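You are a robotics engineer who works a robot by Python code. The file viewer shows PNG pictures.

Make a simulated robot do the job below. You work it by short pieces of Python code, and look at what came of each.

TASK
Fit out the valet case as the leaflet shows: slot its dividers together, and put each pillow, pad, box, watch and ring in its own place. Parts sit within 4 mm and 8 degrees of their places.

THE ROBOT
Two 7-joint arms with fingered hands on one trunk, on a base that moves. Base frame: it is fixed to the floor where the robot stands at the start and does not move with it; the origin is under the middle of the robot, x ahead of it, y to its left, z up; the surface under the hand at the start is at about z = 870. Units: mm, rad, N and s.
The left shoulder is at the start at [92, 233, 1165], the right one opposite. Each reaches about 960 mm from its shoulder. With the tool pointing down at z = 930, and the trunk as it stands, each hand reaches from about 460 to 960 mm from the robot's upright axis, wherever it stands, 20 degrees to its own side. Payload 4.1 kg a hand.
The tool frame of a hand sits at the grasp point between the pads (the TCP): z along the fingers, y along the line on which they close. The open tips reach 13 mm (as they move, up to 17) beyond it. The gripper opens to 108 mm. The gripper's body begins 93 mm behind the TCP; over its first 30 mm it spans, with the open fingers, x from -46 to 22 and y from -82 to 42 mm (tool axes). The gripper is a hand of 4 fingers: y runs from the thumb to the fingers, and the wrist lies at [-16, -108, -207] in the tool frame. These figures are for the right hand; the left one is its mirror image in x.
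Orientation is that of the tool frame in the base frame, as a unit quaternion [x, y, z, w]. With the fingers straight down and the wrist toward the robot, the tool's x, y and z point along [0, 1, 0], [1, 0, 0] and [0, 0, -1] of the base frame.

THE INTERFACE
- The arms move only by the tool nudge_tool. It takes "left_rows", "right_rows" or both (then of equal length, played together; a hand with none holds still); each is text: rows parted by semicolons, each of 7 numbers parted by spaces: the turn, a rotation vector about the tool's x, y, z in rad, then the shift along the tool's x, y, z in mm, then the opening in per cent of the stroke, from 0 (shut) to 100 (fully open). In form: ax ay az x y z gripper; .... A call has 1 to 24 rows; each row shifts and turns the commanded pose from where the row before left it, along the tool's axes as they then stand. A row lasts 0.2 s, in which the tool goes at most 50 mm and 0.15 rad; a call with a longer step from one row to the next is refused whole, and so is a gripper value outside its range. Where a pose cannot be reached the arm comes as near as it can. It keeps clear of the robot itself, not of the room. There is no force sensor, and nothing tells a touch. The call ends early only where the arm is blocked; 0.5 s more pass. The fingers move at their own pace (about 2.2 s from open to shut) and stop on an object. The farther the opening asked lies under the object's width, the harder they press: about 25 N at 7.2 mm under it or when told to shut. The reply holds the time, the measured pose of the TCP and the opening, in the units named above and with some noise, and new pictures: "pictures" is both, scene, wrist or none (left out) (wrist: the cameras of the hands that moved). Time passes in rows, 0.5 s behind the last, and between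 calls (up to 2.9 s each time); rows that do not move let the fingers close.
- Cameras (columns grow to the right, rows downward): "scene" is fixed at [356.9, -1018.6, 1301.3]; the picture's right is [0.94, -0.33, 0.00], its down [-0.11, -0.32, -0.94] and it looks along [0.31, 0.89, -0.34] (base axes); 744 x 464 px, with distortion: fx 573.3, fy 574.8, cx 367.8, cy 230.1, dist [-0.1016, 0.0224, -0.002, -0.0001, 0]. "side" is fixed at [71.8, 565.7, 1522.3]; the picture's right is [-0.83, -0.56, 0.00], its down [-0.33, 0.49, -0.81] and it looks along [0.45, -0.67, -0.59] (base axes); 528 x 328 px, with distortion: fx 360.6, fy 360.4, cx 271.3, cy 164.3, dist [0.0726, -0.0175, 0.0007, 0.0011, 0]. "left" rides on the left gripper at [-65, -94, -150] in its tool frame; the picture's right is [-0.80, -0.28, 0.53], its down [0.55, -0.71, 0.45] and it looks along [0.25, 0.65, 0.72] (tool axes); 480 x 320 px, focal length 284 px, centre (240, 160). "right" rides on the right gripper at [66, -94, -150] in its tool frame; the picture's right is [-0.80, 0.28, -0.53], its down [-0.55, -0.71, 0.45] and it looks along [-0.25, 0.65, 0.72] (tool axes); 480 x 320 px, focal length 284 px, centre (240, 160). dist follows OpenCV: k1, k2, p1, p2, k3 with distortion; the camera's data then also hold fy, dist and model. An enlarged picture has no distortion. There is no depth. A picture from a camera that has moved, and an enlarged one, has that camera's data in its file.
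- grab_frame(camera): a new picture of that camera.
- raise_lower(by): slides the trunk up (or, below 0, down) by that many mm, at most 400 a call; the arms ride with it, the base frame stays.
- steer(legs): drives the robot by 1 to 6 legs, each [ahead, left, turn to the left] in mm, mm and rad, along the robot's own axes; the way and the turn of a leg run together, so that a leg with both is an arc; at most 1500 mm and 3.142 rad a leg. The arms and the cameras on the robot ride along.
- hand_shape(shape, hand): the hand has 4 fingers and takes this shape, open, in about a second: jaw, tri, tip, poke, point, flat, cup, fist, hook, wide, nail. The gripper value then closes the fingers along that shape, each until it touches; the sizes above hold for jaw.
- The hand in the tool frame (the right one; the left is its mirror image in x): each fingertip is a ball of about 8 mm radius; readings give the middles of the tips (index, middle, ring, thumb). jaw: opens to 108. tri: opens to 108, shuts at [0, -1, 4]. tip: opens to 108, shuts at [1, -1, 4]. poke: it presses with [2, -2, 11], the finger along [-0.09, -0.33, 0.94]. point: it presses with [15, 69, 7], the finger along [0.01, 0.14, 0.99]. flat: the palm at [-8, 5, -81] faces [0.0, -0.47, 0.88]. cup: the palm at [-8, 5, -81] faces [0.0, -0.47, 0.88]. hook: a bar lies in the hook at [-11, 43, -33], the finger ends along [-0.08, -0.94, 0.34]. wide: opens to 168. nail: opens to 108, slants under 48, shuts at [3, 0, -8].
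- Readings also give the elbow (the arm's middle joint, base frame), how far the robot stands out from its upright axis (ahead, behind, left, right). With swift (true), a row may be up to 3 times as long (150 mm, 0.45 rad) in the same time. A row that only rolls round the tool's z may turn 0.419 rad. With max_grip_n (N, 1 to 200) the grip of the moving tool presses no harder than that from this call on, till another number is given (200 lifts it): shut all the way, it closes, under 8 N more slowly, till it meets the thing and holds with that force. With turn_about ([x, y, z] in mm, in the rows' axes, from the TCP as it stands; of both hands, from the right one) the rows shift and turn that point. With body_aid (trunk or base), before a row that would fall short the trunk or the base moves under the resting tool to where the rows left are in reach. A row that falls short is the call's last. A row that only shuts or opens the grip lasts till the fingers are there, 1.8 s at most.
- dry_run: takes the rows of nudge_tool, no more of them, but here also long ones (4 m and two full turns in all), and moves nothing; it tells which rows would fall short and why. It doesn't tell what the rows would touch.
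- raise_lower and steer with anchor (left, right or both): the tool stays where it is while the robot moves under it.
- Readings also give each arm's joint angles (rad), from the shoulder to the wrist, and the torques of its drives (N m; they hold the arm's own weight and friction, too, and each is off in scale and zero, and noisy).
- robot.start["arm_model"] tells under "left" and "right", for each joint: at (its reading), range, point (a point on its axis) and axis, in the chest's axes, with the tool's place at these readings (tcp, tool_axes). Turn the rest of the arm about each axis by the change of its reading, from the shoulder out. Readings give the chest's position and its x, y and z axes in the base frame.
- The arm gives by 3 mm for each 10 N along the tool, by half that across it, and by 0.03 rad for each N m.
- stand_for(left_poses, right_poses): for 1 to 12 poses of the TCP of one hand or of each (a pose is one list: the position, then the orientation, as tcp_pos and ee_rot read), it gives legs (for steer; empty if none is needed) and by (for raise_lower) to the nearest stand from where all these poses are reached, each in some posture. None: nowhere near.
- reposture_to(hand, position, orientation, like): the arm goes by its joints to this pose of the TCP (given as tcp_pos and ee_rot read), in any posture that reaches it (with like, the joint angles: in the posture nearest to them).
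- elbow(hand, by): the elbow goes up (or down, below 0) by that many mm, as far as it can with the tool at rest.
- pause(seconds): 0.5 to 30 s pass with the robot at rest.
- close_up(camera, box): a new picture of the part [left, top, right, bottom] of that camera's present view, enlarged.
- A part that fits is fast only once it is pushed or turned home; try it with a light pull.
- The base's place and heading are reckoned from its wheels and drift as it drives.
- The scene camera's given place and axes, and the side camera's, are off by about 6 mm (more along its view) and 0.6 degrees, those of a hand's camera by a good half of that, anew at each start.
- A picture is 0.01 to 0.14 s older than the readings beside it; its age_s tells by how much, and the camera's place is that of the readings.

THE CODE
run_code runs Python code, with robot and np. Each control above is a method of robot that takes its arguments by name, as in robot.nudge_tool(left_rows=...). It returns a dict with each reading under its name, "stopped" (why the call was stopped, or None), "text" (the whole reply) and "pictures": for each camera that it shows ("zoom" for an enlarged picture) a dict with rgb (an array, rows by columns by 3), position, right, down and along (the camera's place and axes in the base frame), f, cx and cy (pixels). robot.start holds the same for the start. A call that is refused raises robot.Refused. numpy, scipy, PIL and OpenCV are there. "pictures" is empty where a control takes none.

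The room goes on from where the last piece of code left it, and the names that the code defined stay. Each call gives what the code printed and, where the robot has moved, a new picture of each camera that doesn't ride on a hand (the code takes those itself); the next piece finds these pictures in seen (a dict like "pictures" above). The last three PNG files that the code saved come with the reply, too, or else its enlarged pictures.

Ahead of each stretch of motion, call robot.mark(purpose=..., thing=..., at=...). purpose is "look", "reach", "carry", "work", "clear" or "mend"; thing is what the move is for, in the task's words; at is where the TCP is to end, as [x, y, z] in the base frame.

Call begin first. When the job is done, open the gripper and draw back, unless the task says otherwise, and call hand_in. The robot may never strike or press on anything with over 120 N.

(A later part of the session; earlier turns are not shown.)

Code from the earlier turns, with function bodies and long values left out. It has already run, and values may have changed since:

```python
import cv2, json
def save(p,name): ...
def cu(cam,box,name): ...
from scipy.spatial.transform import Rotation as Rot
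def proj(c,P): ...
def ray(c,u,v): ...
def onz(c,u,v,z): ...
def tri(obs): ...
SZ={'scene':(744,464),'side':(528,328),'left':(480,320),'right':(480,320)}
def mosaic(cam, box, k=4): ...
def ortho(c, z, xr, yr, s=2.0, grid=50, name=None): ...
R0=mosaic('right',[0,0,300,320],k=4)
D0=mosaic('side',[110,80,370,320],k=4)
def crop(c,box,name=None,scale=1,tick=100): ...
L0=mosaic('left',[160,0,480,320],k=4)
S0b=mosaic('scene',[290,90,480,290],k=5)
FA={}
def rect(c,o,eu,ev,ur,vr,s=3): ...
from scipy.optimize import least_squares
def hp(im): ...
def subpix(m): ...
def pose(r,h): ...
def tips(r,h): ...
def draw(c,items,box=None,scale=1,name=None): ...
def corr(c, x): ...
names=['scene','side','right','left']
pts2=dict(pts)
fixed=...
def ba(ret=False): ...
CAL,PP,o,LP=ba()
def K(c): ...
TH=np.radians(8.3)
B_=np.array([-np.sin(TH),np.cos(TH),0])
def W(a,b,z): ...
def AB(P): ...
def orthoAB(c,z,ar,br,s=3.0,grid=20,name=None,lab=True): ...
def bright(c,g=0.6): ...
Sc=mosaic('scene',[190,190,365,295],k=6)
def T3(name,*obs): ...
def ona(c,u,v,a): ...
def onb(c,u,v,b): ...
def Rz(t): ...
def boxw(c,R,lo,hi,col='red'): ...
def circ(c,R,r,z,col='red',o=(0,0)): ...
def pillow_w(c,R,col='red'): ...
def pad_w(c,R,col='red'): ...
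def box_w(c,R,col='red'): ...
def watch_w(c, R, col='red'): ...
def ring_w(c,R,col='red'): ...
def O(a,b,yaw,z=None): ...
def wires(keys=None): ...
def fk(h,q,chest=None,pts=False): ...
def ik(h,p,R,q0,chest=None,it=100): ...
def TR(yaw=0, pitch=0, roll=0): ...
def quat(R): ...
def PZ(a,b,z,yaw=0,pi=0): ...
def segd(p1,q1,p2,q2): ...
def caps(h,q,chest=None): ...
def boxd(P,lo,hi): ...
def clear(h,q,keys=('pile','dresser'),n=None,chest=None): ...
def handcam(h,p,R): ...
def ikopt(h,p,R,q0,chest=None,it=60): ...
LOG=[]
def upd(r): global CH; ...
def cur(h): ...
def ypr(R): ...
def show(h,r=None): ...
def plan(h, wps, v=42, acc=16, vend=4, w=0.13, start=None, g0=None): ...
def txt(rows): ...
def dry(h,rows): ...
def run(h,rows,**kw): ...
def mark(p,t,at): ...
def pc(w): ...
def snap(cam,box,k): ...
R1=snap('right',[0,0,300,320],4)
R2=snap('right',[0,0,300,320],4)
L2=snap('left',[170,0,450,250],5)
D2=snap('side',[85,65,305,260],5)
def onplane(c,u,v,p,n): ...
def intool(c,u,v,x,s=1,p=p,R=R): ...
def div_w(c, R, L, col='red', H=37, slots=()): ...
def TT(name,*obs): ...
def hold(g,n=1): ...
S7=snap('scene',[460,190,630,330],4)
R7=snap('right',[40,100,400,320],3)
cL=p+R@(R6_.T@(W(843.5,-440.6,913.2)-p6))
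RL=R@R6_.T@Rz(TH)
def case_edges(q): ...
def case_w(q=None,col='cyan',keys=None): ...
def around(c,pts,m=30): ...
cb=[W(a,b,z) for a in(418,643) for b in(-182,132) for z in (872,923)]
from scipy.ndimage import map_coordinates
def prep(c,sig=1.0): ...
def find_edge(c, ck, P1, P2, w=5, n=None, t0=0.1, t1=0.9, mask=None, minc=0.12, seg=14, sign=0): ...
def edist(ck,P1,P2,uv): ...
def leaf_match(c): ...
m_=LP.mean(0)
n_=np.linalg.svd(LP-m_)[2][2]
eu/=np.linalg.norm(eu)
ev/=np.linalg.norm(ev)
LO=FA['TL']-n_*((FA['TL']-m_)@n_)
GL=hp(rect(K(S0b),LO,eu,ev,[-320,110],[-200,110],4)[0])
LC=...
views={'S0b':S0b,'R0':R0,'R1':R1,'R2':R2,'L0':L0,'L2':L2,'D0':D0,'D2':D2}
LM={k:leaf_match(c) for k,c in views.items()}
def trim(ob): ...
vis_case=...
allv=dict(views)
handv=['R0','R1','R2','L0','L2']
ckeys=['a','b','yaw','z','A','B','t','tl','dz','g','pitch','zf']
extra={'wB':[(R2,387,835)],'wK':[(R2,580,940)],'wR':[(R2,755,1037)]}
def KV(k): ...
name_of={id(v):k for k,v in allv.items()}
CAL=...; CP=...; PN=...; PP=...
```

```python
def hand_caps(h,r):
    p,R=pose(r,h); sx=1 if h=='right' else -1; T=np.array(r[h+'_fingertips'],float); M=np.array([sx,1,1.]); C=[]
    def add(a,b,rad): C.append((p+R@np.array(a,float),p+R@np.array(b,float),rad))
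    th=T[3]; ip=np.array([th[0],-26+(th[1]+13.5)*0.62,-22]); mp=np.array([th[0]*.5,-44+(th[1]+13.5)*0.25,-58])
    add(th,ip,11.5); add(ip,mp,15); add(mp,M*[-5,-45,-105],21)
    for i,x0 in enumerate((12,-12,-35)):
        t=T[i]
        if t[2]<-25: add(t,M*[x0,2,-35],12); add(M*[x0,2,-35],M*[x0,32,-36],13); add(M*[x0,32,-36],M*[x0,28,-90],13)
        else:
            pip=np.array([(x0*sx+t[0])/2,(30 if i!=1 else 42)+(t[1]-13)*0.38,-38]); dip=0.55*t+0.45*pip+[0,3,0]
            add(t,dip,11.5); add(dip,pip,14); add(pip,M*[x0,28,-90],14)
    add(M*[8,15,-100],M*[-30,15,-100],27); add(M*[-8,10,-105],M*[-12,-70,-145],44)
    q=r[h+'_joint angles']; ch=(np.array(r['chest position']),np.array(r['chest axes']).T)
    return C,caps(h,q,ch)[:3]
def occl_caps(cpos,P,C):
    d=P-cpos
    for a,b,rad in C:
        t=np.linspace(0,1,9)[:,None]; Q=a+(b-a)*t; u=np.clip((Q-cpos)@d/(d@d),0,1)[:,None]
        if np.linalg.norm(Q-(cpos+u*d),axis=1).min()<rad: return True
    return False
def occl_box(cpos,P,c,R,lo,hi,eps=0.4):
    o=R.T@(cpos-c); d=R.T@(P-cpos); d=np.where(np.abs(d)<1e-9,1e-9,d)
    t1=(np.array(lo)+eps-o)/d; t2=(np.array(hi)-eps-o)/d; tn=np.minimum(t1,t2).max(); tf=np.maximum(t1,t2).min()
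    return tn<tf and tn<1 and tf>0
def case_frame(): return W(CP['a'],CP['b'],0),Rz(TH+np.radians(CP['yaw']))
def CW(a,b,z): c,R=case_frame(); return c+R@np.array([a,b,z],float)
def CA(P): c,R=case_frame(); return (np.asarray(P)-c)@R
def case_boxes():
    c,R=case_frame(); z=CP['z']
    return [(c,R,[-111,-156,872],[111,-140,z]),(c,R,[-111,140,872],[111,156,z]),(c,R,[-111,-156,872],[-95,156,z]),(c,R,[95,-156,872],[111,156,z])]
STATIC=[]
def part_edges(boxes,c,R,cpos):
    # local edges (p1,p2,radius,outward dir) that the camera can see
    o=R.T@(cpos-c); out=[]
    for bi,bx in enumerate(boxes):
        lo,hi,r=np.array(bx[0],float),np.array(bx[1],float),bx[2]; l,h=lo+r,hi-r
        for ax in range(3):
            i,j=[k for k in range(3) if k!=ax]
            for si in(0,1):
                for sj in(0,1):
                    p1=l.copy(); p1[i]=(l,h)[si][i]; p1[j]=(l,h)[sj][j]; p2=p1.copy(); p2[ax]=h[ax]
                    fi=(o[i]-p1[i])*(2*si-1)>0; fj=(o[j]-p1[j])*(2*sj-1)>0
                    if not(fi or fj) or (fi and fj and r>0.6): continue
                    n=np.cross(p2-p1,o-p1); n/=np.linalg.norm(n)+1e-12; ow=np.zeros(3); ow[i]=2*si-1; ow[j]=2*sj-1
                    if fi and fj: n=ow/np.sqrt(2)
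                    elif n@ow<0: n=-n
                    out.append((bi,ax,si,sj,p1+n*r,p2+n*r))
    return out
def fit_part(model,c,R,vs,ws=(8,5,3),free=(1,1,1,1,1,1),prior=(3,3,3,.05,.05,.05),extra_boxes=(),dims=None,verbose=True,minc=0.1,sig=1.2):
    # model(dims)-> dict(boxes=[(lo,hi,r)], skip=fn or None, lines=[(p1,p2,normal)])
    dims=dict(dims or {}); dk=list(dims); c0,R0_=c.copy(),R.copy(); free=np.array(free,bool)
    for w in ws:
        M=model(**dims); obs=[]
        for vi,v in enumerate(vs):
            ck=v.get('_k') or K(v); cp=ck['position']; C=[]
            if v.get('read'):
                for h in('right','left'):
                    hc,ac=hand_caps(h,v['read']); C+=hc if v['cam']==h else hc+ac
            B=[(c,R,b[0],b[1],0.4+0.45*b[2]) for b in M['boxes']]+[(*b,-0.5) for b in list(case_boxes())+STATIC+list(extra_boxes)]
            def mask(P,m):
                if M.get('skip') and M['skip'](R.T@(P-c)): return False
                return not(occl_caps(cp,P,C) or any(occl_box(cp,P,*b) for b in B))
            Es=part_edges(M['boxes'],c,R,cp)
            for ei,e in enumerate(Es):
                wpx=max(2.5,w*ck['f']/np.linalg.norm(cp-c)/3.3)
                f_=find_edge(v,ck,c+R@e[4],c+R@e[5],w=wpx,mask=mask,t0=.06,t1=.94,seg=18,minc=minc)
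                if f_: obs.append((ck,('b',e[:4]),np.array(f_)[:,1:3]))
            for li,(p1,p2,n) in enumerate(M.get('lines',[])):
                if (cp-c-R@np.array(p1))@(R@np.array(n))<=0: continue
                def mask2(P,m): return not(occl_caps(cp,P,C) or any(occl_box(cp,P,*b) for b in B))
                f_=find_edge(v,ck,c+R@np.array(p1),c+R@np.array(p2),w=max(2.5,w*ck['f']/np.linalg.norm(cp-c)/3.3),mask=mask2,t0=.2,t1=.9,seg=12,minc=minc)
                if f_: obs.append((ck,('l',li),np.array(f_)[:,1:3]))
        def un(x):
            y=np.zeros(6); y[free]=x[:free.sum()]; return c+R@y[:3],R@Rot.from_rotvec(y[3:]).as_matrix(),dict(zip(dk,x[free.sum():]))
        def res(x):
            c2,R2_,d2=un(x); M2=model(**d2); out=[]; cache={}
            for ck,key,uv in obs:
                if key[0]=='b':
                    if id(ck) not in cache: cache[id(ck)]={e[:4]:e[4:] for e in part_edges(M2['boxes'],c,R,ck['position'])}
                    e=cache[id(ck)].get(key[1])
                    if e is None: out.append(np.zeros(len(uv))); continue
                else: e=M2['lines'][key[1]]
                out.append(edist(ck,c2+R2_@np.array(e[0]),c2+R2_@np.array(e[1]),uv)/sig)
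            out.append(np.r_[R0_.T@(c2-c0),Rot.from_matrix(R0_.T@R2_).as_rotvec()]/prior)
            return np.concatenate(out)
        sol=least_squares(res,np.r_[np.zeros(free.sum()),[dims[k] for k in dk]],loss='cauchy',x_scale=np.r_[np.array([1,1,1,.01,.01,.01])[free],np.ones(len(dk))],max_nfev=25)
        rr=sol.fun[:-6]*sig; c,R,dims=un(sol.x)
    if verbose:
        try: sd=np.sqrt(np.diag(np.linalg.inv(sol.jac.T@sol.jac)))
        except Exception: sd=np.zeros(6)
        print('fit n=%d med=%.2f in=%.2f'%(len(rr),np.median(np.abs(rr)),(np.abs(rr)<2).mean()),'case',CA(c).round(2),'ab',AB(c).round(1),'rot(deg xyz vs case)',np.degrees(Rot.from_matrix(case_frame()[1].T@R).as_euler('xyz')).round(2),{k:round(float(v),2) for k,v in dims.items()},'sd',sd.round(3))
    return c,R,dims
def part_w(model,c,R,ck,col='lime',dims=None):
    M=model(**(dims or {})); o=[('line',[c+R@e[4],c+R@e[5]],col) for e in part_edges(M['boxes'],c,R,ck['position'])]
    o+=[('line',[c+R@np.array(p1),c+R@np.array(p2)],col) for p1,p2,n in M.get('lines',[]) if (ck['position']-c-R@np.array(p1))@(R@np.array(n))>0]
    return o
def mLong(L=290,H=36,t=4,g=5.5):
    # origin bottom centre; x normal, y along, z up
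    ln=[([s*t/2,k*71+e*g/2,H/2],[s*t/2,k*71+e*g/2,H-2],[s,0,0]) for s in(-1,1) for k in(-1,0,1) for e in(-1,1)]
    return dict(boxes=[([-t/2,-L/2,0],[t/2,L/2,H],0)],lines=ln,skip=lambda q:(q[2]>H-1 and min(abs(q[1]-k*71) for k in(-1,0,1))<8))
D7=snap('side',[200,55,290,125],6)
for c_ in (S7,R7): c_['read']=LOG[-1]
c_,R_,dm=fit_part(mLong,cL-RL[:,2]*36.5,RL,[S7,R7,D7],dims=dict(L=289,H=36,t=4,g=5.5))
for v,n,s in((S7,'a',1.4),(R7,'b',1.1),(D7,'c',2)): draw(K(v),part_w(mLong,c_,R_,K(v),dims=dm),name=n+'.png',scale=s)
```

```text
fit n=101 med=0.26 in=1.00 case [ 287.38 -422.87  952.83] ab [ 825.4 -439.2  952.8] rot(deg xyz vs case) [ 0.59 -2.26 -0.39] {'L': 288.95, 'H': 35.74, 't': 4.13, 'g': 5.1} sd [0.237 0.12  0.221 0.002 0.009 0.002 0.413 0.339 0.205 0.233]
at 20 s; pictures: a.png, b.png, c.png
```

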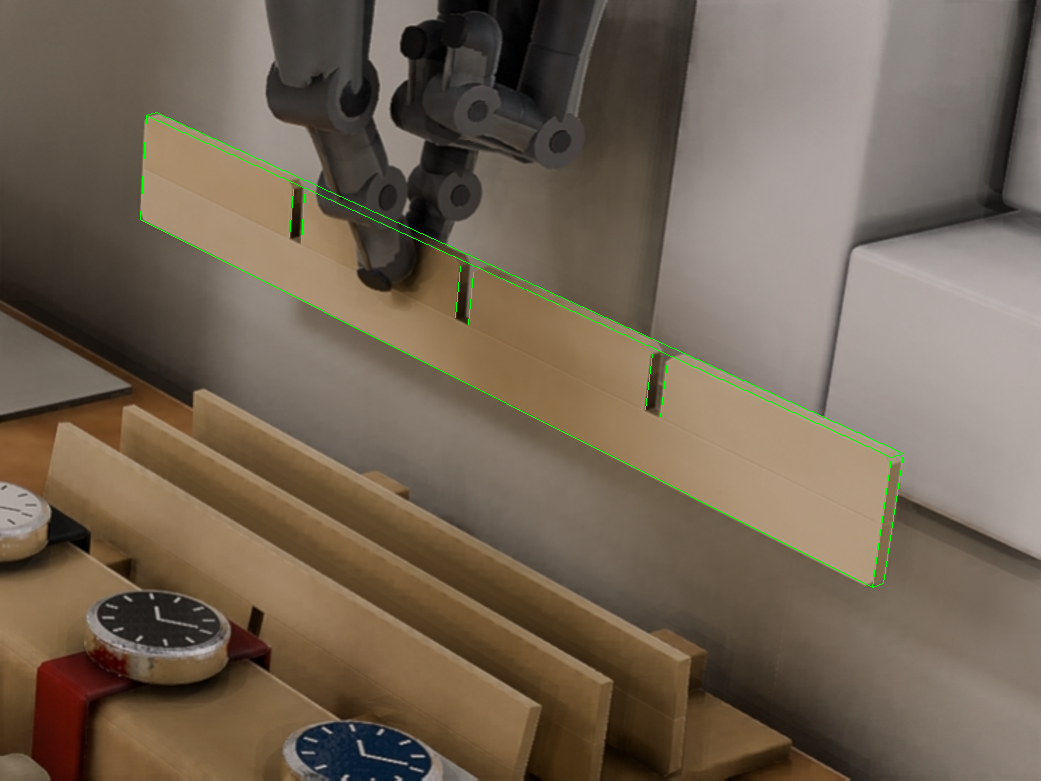

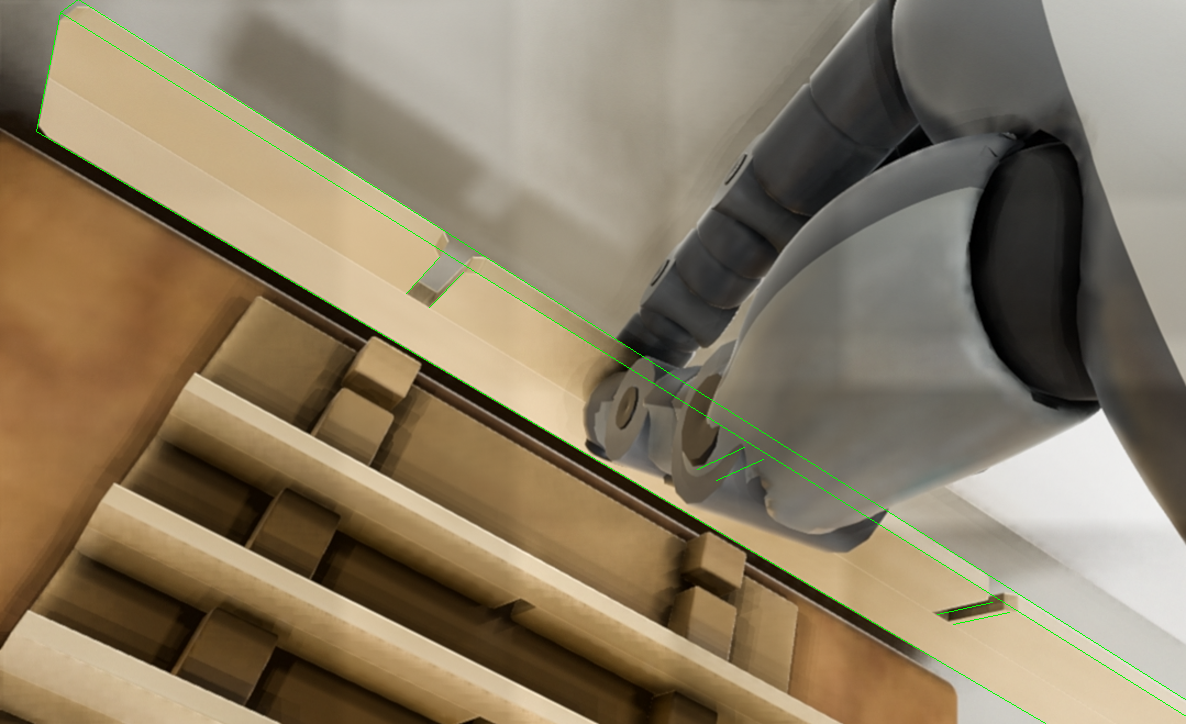

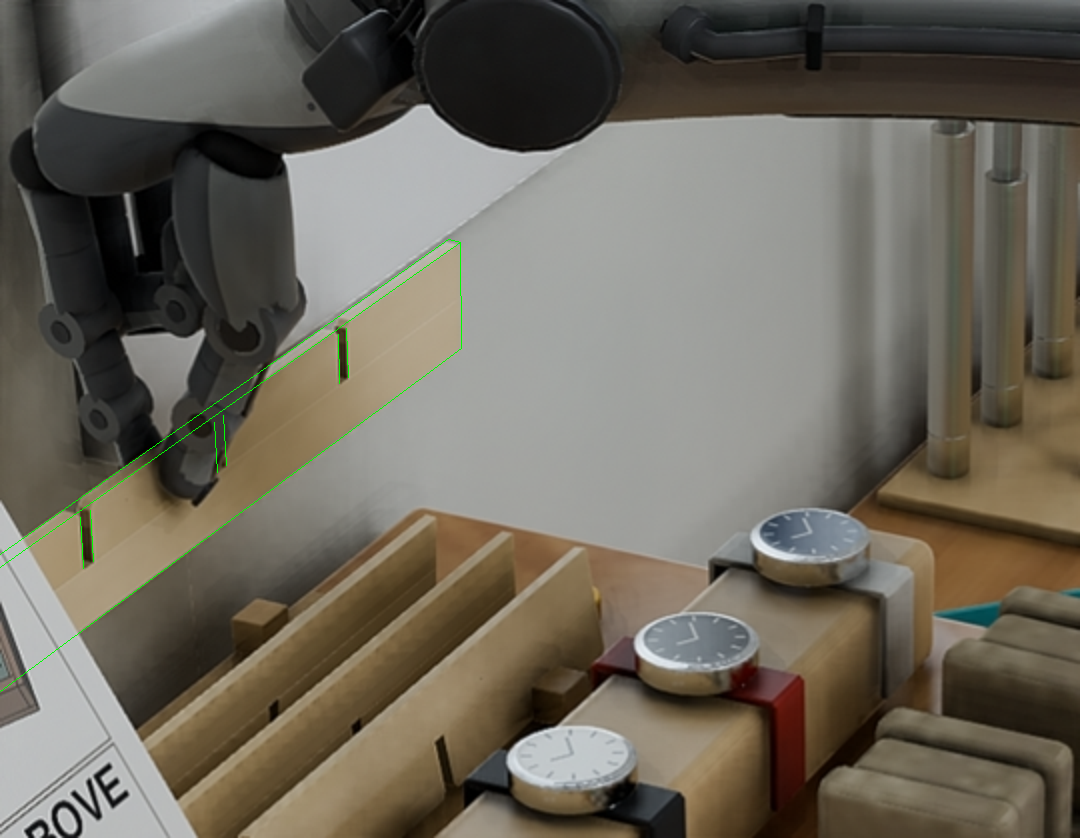

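```python
def grip_tf(c,R,h='right'):
    p,Rt=cur(h); return Rt.T@(c-p),Rt.T@R
def tcp_for(c,R,G):
    Rt=R@G[1].T; return c-Rt@G[0],Rt
def held(G,h='right'):
    p,Rt=cur(h); return p+Rt@G[0],Rt@G[1]
dmL=dict(L=289,H=36,t=4,g=5.2)
G=grip_tf(c_,R_); RC_=case_frame()[1]
pT,RT=tcp_for(CW(0,0,928),RC_,G); print(AB(pT),ypr(RT))
rows,PPp,_=plan('right',[dict(p=W(590,-390,1000),r=120),dict(p=pT+[0,0,28]-B_*15,R=RT,r=25),dict(p=pT,v=12)],v=40); print(len(rows),dry('right',rows)['text'])
print(AB(PPp).round(0).tolist())
```

```text
[533.13102922   3.90444346 960.24216981] [ 0.23053839  2.79054733 -0.4767241 ]
20 every row is in reach
right fingertips at the last pose, as now bent (base frame): [[532.0, 84.0, 956.0], [522.0, 72.0, 1022.0], [522.0, 54.0, 1030.0], [520.0, 81.0, 956.0]]
[[824.0, -416.0, 985.0], [811.0, -414.0, 986.0], [783.0, -411.0, 988.0], [745.0, -407.0, 990.0], [707.0, -403.0, 993.0], [670.0, -395.0, 995.0], [635.0, -379.0, 997.0], [606.0, -354.0, 997.0], [586.0, -321.0, 997.0], [574.0, -284.0, 997.0], [568.0, -246.0, 996.0], [563.0, -208.0, 994.0], [557.0, -170.0, 993.0], [551.0, -132.0, 992.0], [546.0, -94.0, 991.0], [540.0, -58.0, 990.0], [536.0, -31.0, 989.0], [534.0, -15.0, 985.0], [533.0, -6.0, 978.0], [533.0, -0.0, 968.0], [533.0, 4.0, 960.0]]
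at 20 s; pictures: scene, side
```

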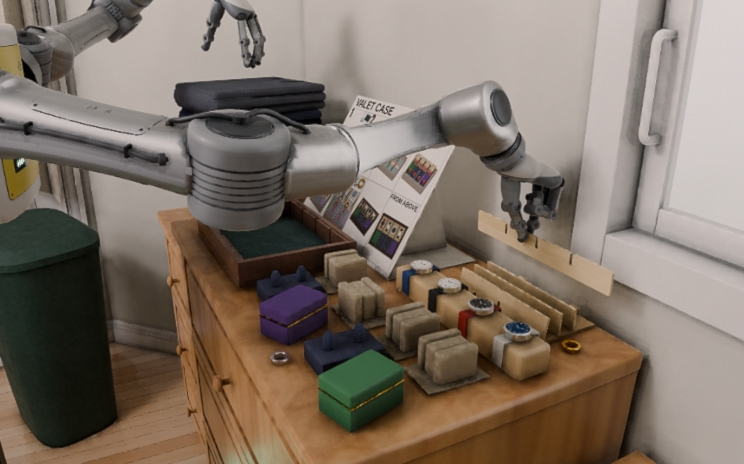

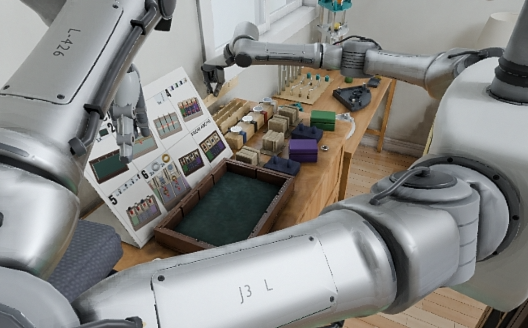

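```python
mark('carry','long divider',pT-[0,0,42])
r=run('right',rows); show('left')
def box_for(cam,pts,m=6):
    c=robot.grab_frame(camera=cam)['pictures'][cam]; c['cam']=cam; ck=K(c); pts=np.array(pts)
    ok=(pts-ck['position'])@ck['along']>30; uv=proj(ck,pts[ok])
    if 'dist' in c:
        x=(uv-[c['cx'],c['cy']])/c['f']; r2=(x**2).sum(1,keepdims=True); uv=x*(1+c['dist'][0]*r2+c['dist'][1]*r2**2)*c['f']+[c['cx'],c['cy']]
    W_,H_=SZ[cam]; lo=np.clip(uv.min(0)-m,0,[W_-10,H_-10]); hi=np.clip(uv.max(0)+m,10,[W_,H_]); return [lo[0],lo[1],hi[0],hi[1]]
def look(cam,pts,k=None,m=6):
    return snap(cam,box_for(cam,pts,m),k or {'scene':6,'side':6,'left':5,'right':3}[cam])
def reg(v,occ=(),verbose=True):
    # register a hand camera's picture on the case's own edges
    ck=K(v); C=[]
    for h in('right','left'):
        hc,ac=hand_caps(h,v['read']); C+=hc if v['cam']==h else hc+ac
    E=case_edges(CP); x=np.zeros(6); cbx=case_boxes()
    for w in (6,3.5):
        c1=corr(ck,x); obs=[]; cp=c1['position']
        def mask(P,m): return not(occl_caps(cp,P,C) or any(occl_box(cp,P,*b,-1) for b in list(occ)+STATIC) or any(occl_box(cp,P,b[0],b[1],b[2],np.array(b[3])-[0,0,2],0.7) for b in cbx))
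        for k,e in E.items():
            if k[0] in 'ol' or (k[0]=='g'):
                f_=find_edge(v,c1,*e,w=w,mask=mask,seg=22 if k[0]!='g' else 14,minc=0.06)
                if f_: obs.append((e,np.array(f_)[:,1:3]))
        if not obs: break
        fr=lambda x:np.concatenate([edist(corr(ck,x),*e,uv)/1.5 for e,uv in obs]+[x/[.5,.5,.5,.0015,.0015,.0015]])
        sol=least_squares(fr,x,loss='cauchy',x_scale=[1,1,1,.002,.002,.002]); x=sol.x
    v['_k']=corr(ck,x)
    if verbose and obs: print('reg',v['cam'],'n',len(sol.fun)-6,'med',np.median(np.abs(sol.fun[:-6])*1.5).round(2),x[:3].round(2),np.degrees(x[3:]).round(2))
    return v
def KK(v): return v.get('_k') or K(v)
def sheet(vs,items,names_='abc',size=1150,g=0.65):
    for v,n in zip(vs,names_):
        ck=KK(v); s=min(size/max(v['rgb'].shape[:2]),2.5); draw(bright(ck,g),items(ck),name=n+'.png',scale=s)
c_,R_=held(G); ptsL=[CW(a,b,z) for a in(-25,25) for b in(-160,160) for z in(905,968)]
VS=[look('scene',ptsL),look('left',[CW(a,b,z) for a in(-112,112) for b in(-160,160) for z in(905,960)]),look('right',ptsL),look('side',ptsL)]
occ=[(c_,R_,[-4,-146,-2],[4,146,38])]
reg(VS[1],occ); reg(VS[2],occ)
print('pred',CA(c_).round(2))
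c_,R_,_=fit_part(lambda:mLong(**dmL),c_,R_,VS)
for sub in ([0,1],[0,2],[1,3],[2,3]): fit_part(lambda:mLong(**dmL),c_,R_,[VS[i] for i in sub],ws=(3,))
sheet(VS,lambda ck:part_w(mLong,c_,R_,ck,dims=dmL)+case_w(keys='ltg'))
```

```text
right t 25.6 ab [532.7   5.2 959. ] ypr [ 0.15  2.81 -0.45] w 0.7 q [ 1.16  0.39 -1.29  2.15  0.52 -1.81  1.64] elb [ 446. -282. 1087.] stop None
left t 25.6 ab [ 528.2  221.7 1231.8] ypr [-5.008e+01 -1.472e+01  4.000e-02] w 107.5 q [ 1.32  1.5  -0.61  2.18  1.95 -1.58  0.38] elb [ 247.  573. 1320.] stop None
reg left n 83 med 0.79 [-0.06 -0.08 -0.08] [ 0.02 -0.03 -0.06]
reg right n 37 med 0.62 [0.46 0.17 0.06] [-0.    0.05 -0.01]
pred [-4.1000e-01  1.2700e+00  9.2675e+02]
fit n=63 med=0.30 in=0.98 case [1.0000e-02 5.5000e-01 9.2758e+02] ab [533.  -19.2 927.6] rot(deg xyz vs case) [0.64 0.23 0.38] {} sd [0.116 0.089 0.19  0.002 0.004 0.001]
fit n=36 med=0.28 in=1.00 case [-7.0000e-02  7.8000e-01  9.2799e+02] ab [533. -19. 928.] rot(deg xyz vs case) [0.89 0.36 0.43] {} sd [0.198 0.684 0.881 0.009 0.005 0.002]
fit n=40 med=0.28 in=1.00 case [-2.0000e-02  5.3000e-01  9.2766e+02] ab [533.  -19.2 927.7] rot(deg xyz vs case) [0.71 0.13 0.41] {} sd [0.158 0.098 0.243 0.002 0.005 0.001]
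fit n=22 med=0.22 in=1.00 case [-3.4000e-01  4.3000e-01  9.2737e+02] ab [532.7 -19.3 927.4] rot(deg xyz vs case) [0.5  0.33 0.09] {} sd [0.389 0.559 0.887 0.011 0.006 0.005]
fit n=26 med=0.20 in=1.00 case [-4.4000e-01  5.7000e-01  9.2786e+02] ab [532.6 -19.2 927.9] rot(deg xyz vs case) [ 0.7  -0.01  0.18] {} sd [0.723 0.175 1.134 0.008 0.005 0.005]
at 26 s; pictures: scene, side, a.png, b.png, c.png
```

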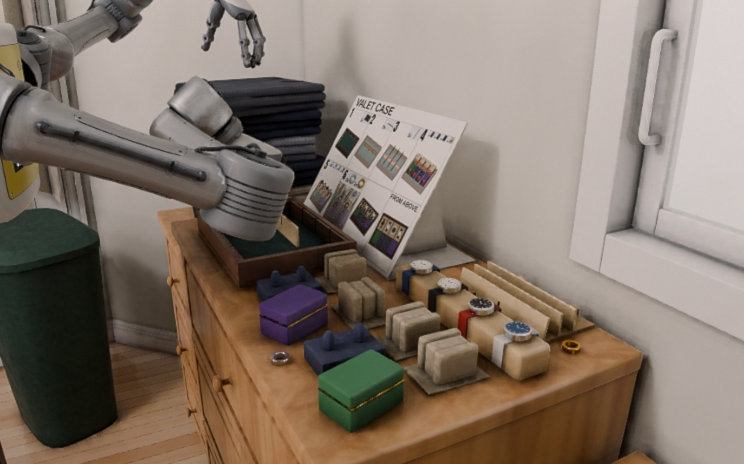

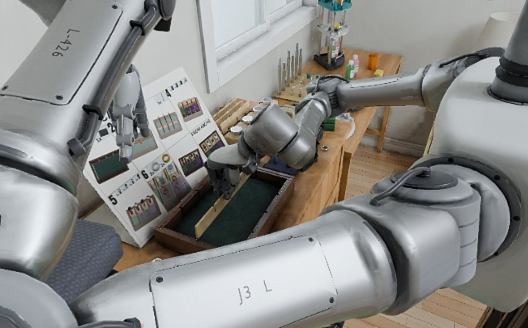

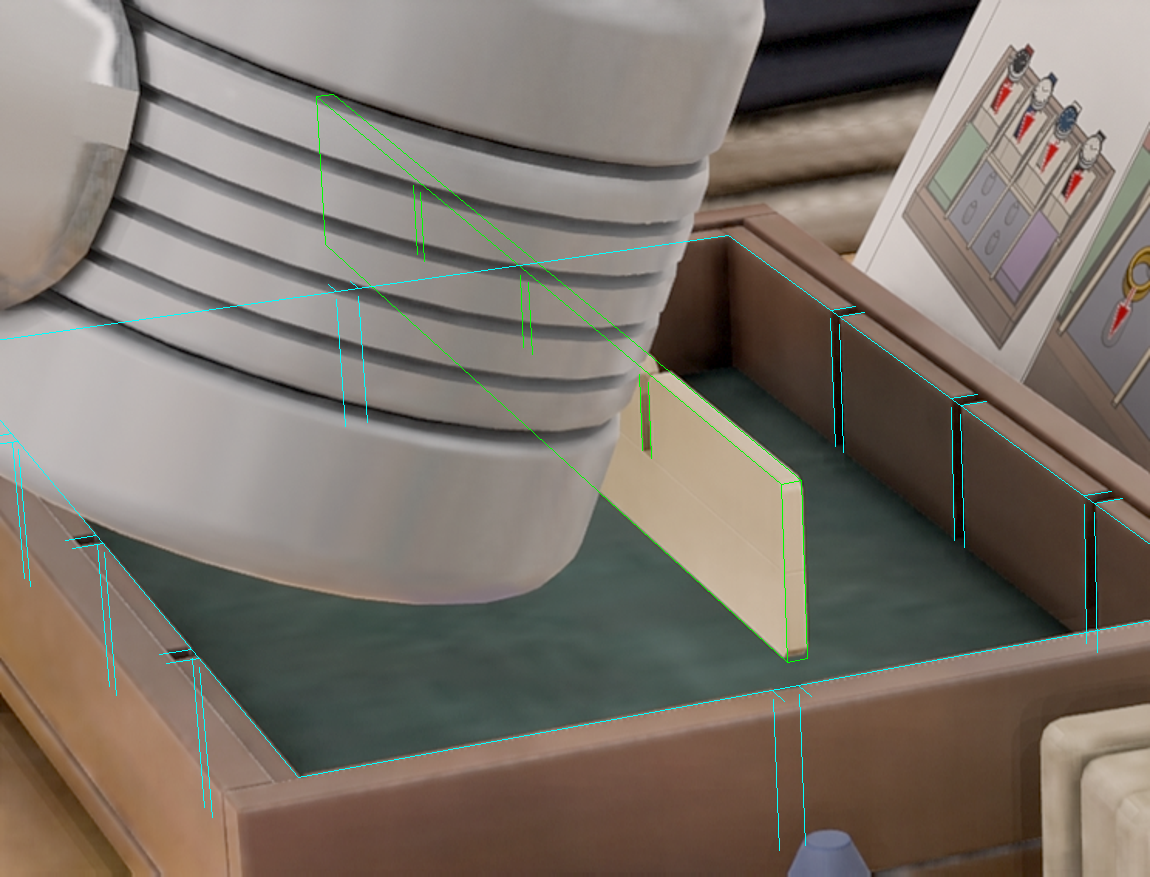

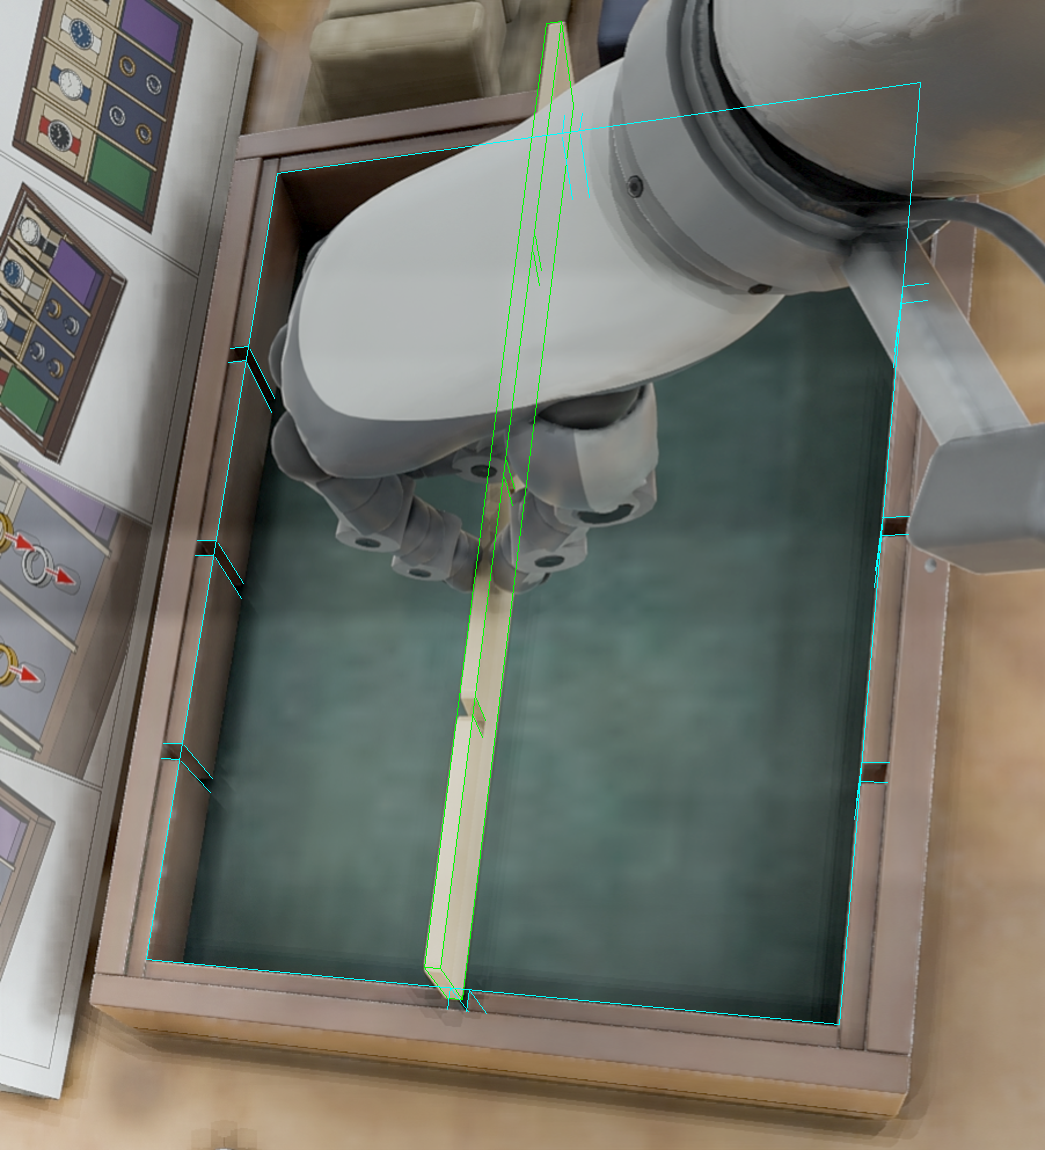

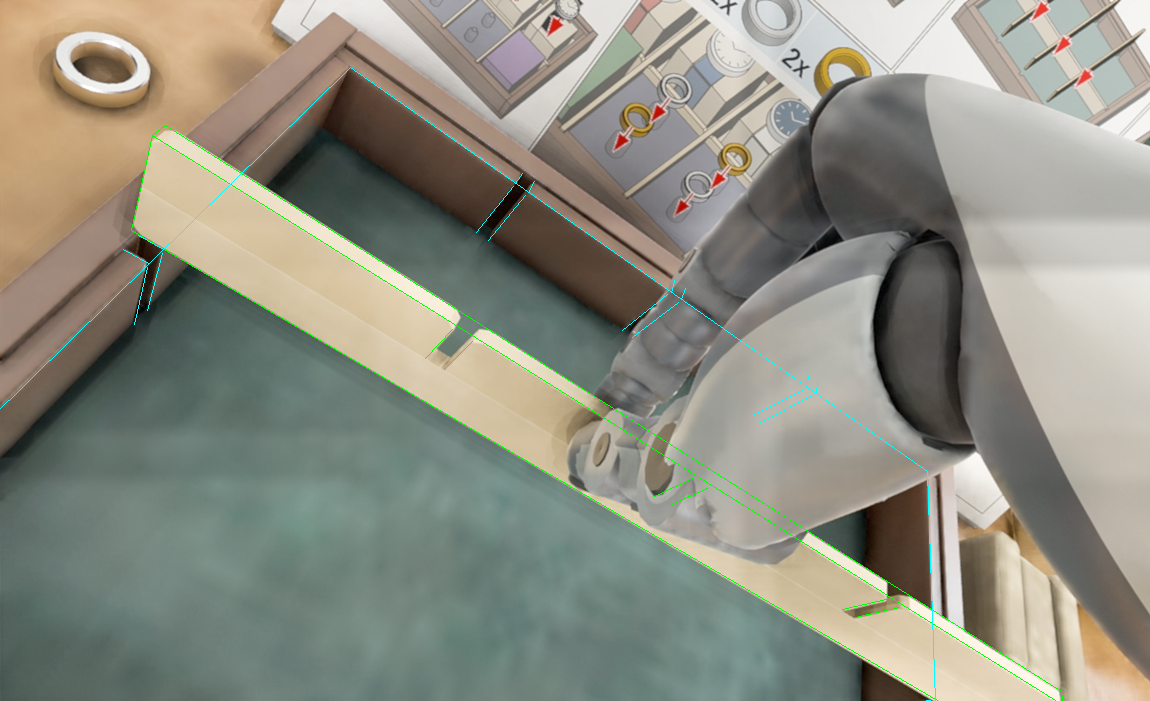

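```python
G=grip_tf(c_,R_)
Rg=RC_@Rot.from_euler('x',-0.1,degrees=True).as_matrix()
p1,R1_=tcp_for(CW(0,0,924.5),Rg,G); p2,_=tcp_for(CW(0,0,913),Rg,G)
rows,_,_=plan('right',[dict(p=p1,R=R1_,r=0,v=1.5),dict(p=p2,v=3)],vend=2); print(len(rows))
r=run('right',rows)
def meas(model,G,pts,cams=('scene','left','right','side'),half=None,ws=(6,4,3),**kw):
    c,R=held(G) if isinstance(G,tuple) else G
    VS=[look(cam,pts if cam!='left' else [CW(a,b,z) for a in(-112,112) for b in(-160,160) for z in(905,960)]) for cam in cams]
    B=model()['boxes']; occ=[(c,R,np.array(b[0])-2,np.array(b[1])+2) for b in B]
    for v in VS:
        if v['cam'] in('left','right'): reg(v,occ)
    print('pred',CA(c).round(2),np.degrees(Rot.from_matrix(RC_.T@R).as_euler('xyz')).round(2))
    c,R,_=fit_part(model,c,R,VS,ws=ws,**kw)
    return c,R,VS
mL=lambda:mLong(**dmL)
c_,R_,VS=meas(mL,G,ptsL)
sheet(VS,lambda ck:part_w(mL,c_,R_,ck)+case_w(keys='t'))
```

```text
8
right t 27.7 ab [534.7   4.5 945.6] ypr [-0.16  2.84 -1.18] w 0.6 q [ 1.14  0.38 -1.32  2.13  0.49 -1.81  1.64] elb [ 443. -281. 1080.] stop None
reg left n 83 med 0.8 [-0.08 -0.08 -0.2 ] [ 0.01 -0.03 -0.05]
reg right n 40 med 0.75 [ 0.15 -0.32  0.23] [-0.02  0.04  0.26]
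pred [ 1.8900e+00 -5.7000e-01  9.1449e+02] [-0.09  0.21  0.04]
fit n=60 med=0.56 in=0.98 case [ 5.800e-01 -3.100e-01  9.138e+02] ab [533.6 -20.  913.8] rot(deg xyz vs case) [-0.16  0.65  0.11] {} sd [0.159 0.154 0.209 0.002 0.005 0.001]
at 28 s; pictures: scene, side, a.png, b.png, c.png
```

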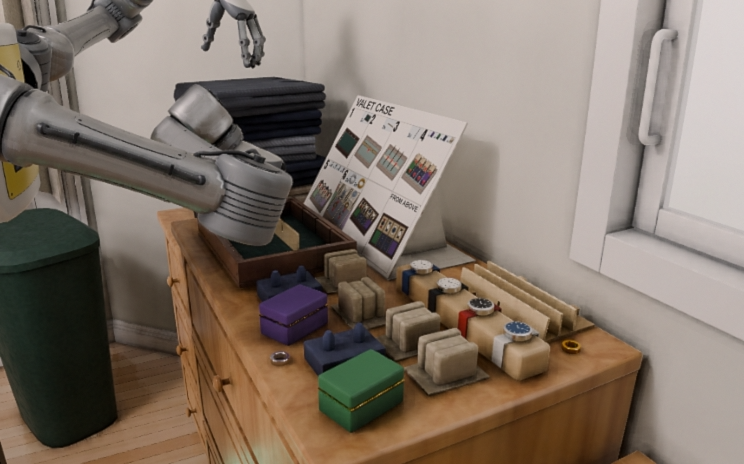

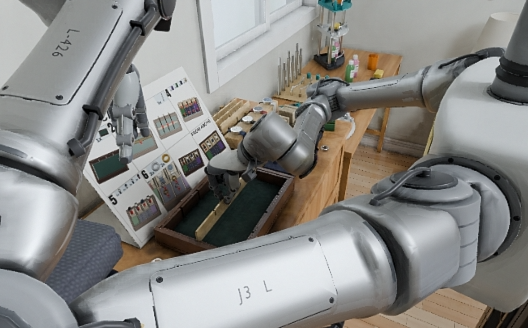

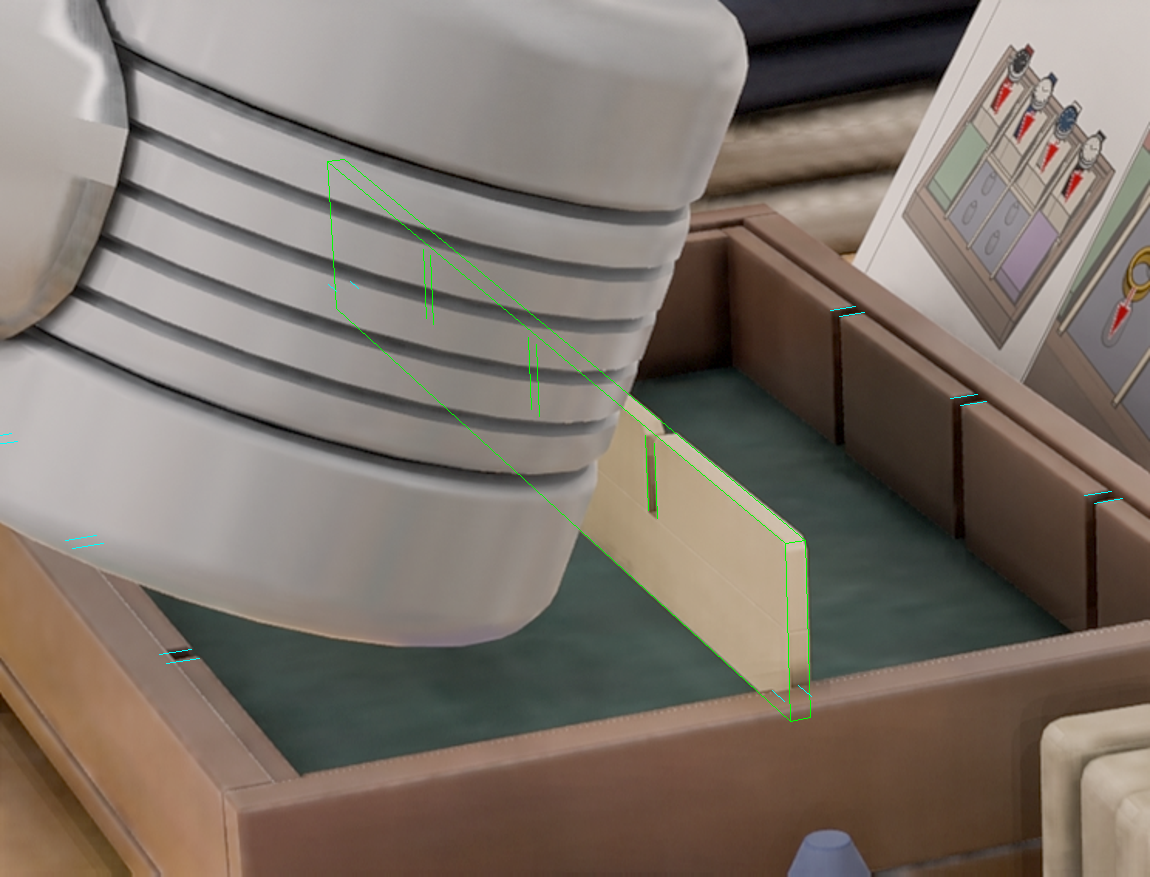

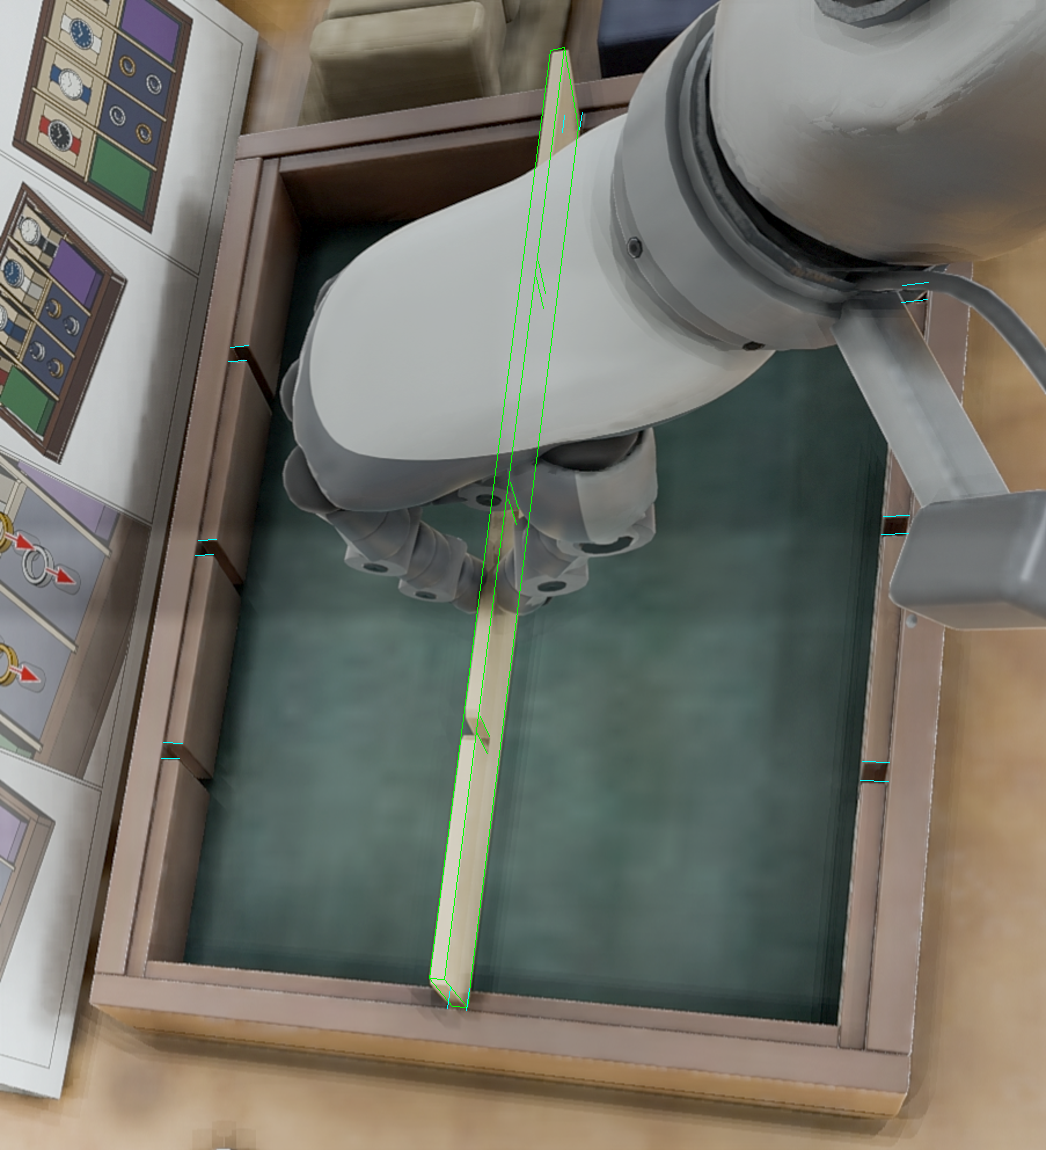

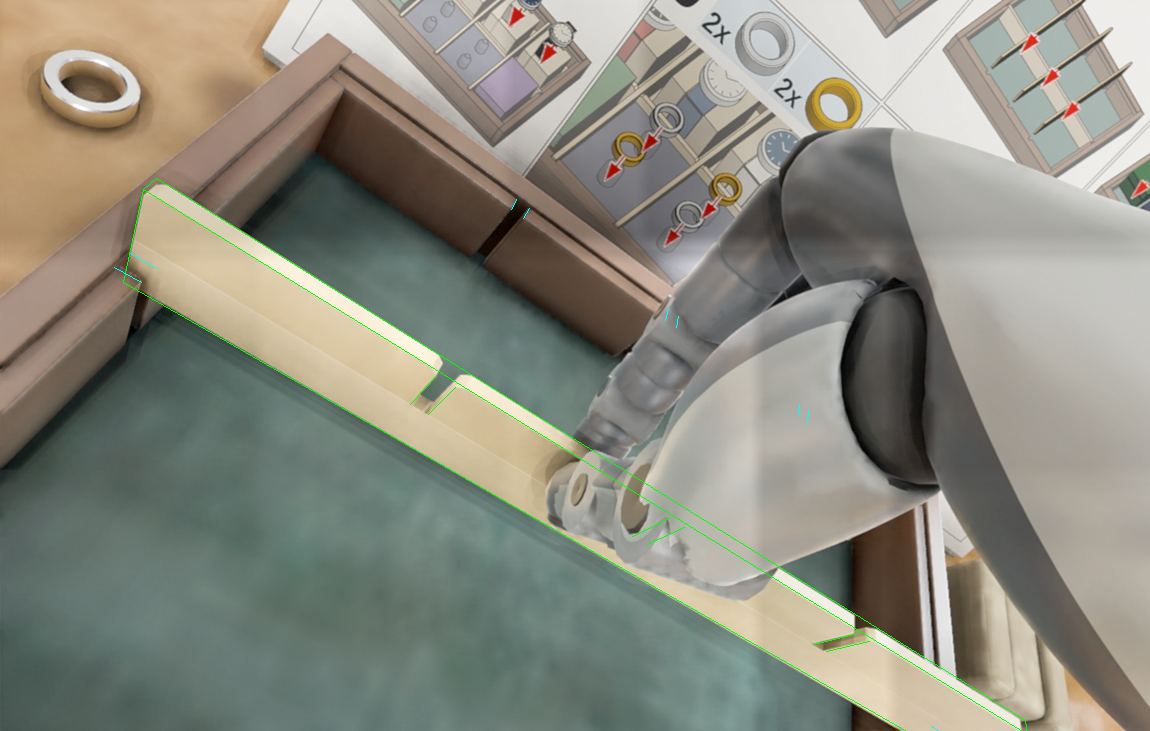

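```python
G=grip_tf(c_,R_)
p2,R2_=tcp_for(CW(0.1,0,885.3),RC_@Rot.from_euler('y',0.3,degrees=True).as_matrix(),G)
rows,_,_=plan('right',[dict(p=p2,R=R2_,v=7)],vend=2); rows=np.vstack([rows,hold(0,1),hold(pc(11),2)]); print(len(rows))
r=run('right',rows)
c_,R_,VS=meas(mL,(CW(0,0,885.7),RC_) if False else [CW(0,0,885.7),RC_],[CW(a,b,z) for a in(-25,25) for b in(-160,160) for z in(885,940)],cams=('side','left','right'))
sheet(VS,lambda ck:part_w(mL,c_,R_,ck)+case_w(keys='t'))
```

```text
8
right t 30.6 ab [532.7   5.  916. ] ypr [-0.32  3.5  -1.06] w 11.1 q [ 1.11  0.38 -1.38  2.1   0.43 -1.76  1.66] elb [ 433. -282. 1066.] stop None
reg left n 101 med 0.39 [ 0.07 -0.98  0.09] [-0.07 -0.02 -0.07]
reg right n 38 med 0.55 [ 1.09 -0.16 -0.1 ] [0.02 0.04 0.  ]
pred [  0.    0.  885.7] [0. 0. 0.]
fit n=40 med=0.37 in=1.00 case [ 2.5000e-01 -3.7000e-01  8.8479e+02] ab [533.3 -20.1 884.8] rot(deg xyz vs case) [-0.04  0.33 -0.02] {} sd [0.362 0.274 0.688 0.009 0.004 0.004]
at 31 s; pictures: scene, side, a.png, b.png, c.png
```

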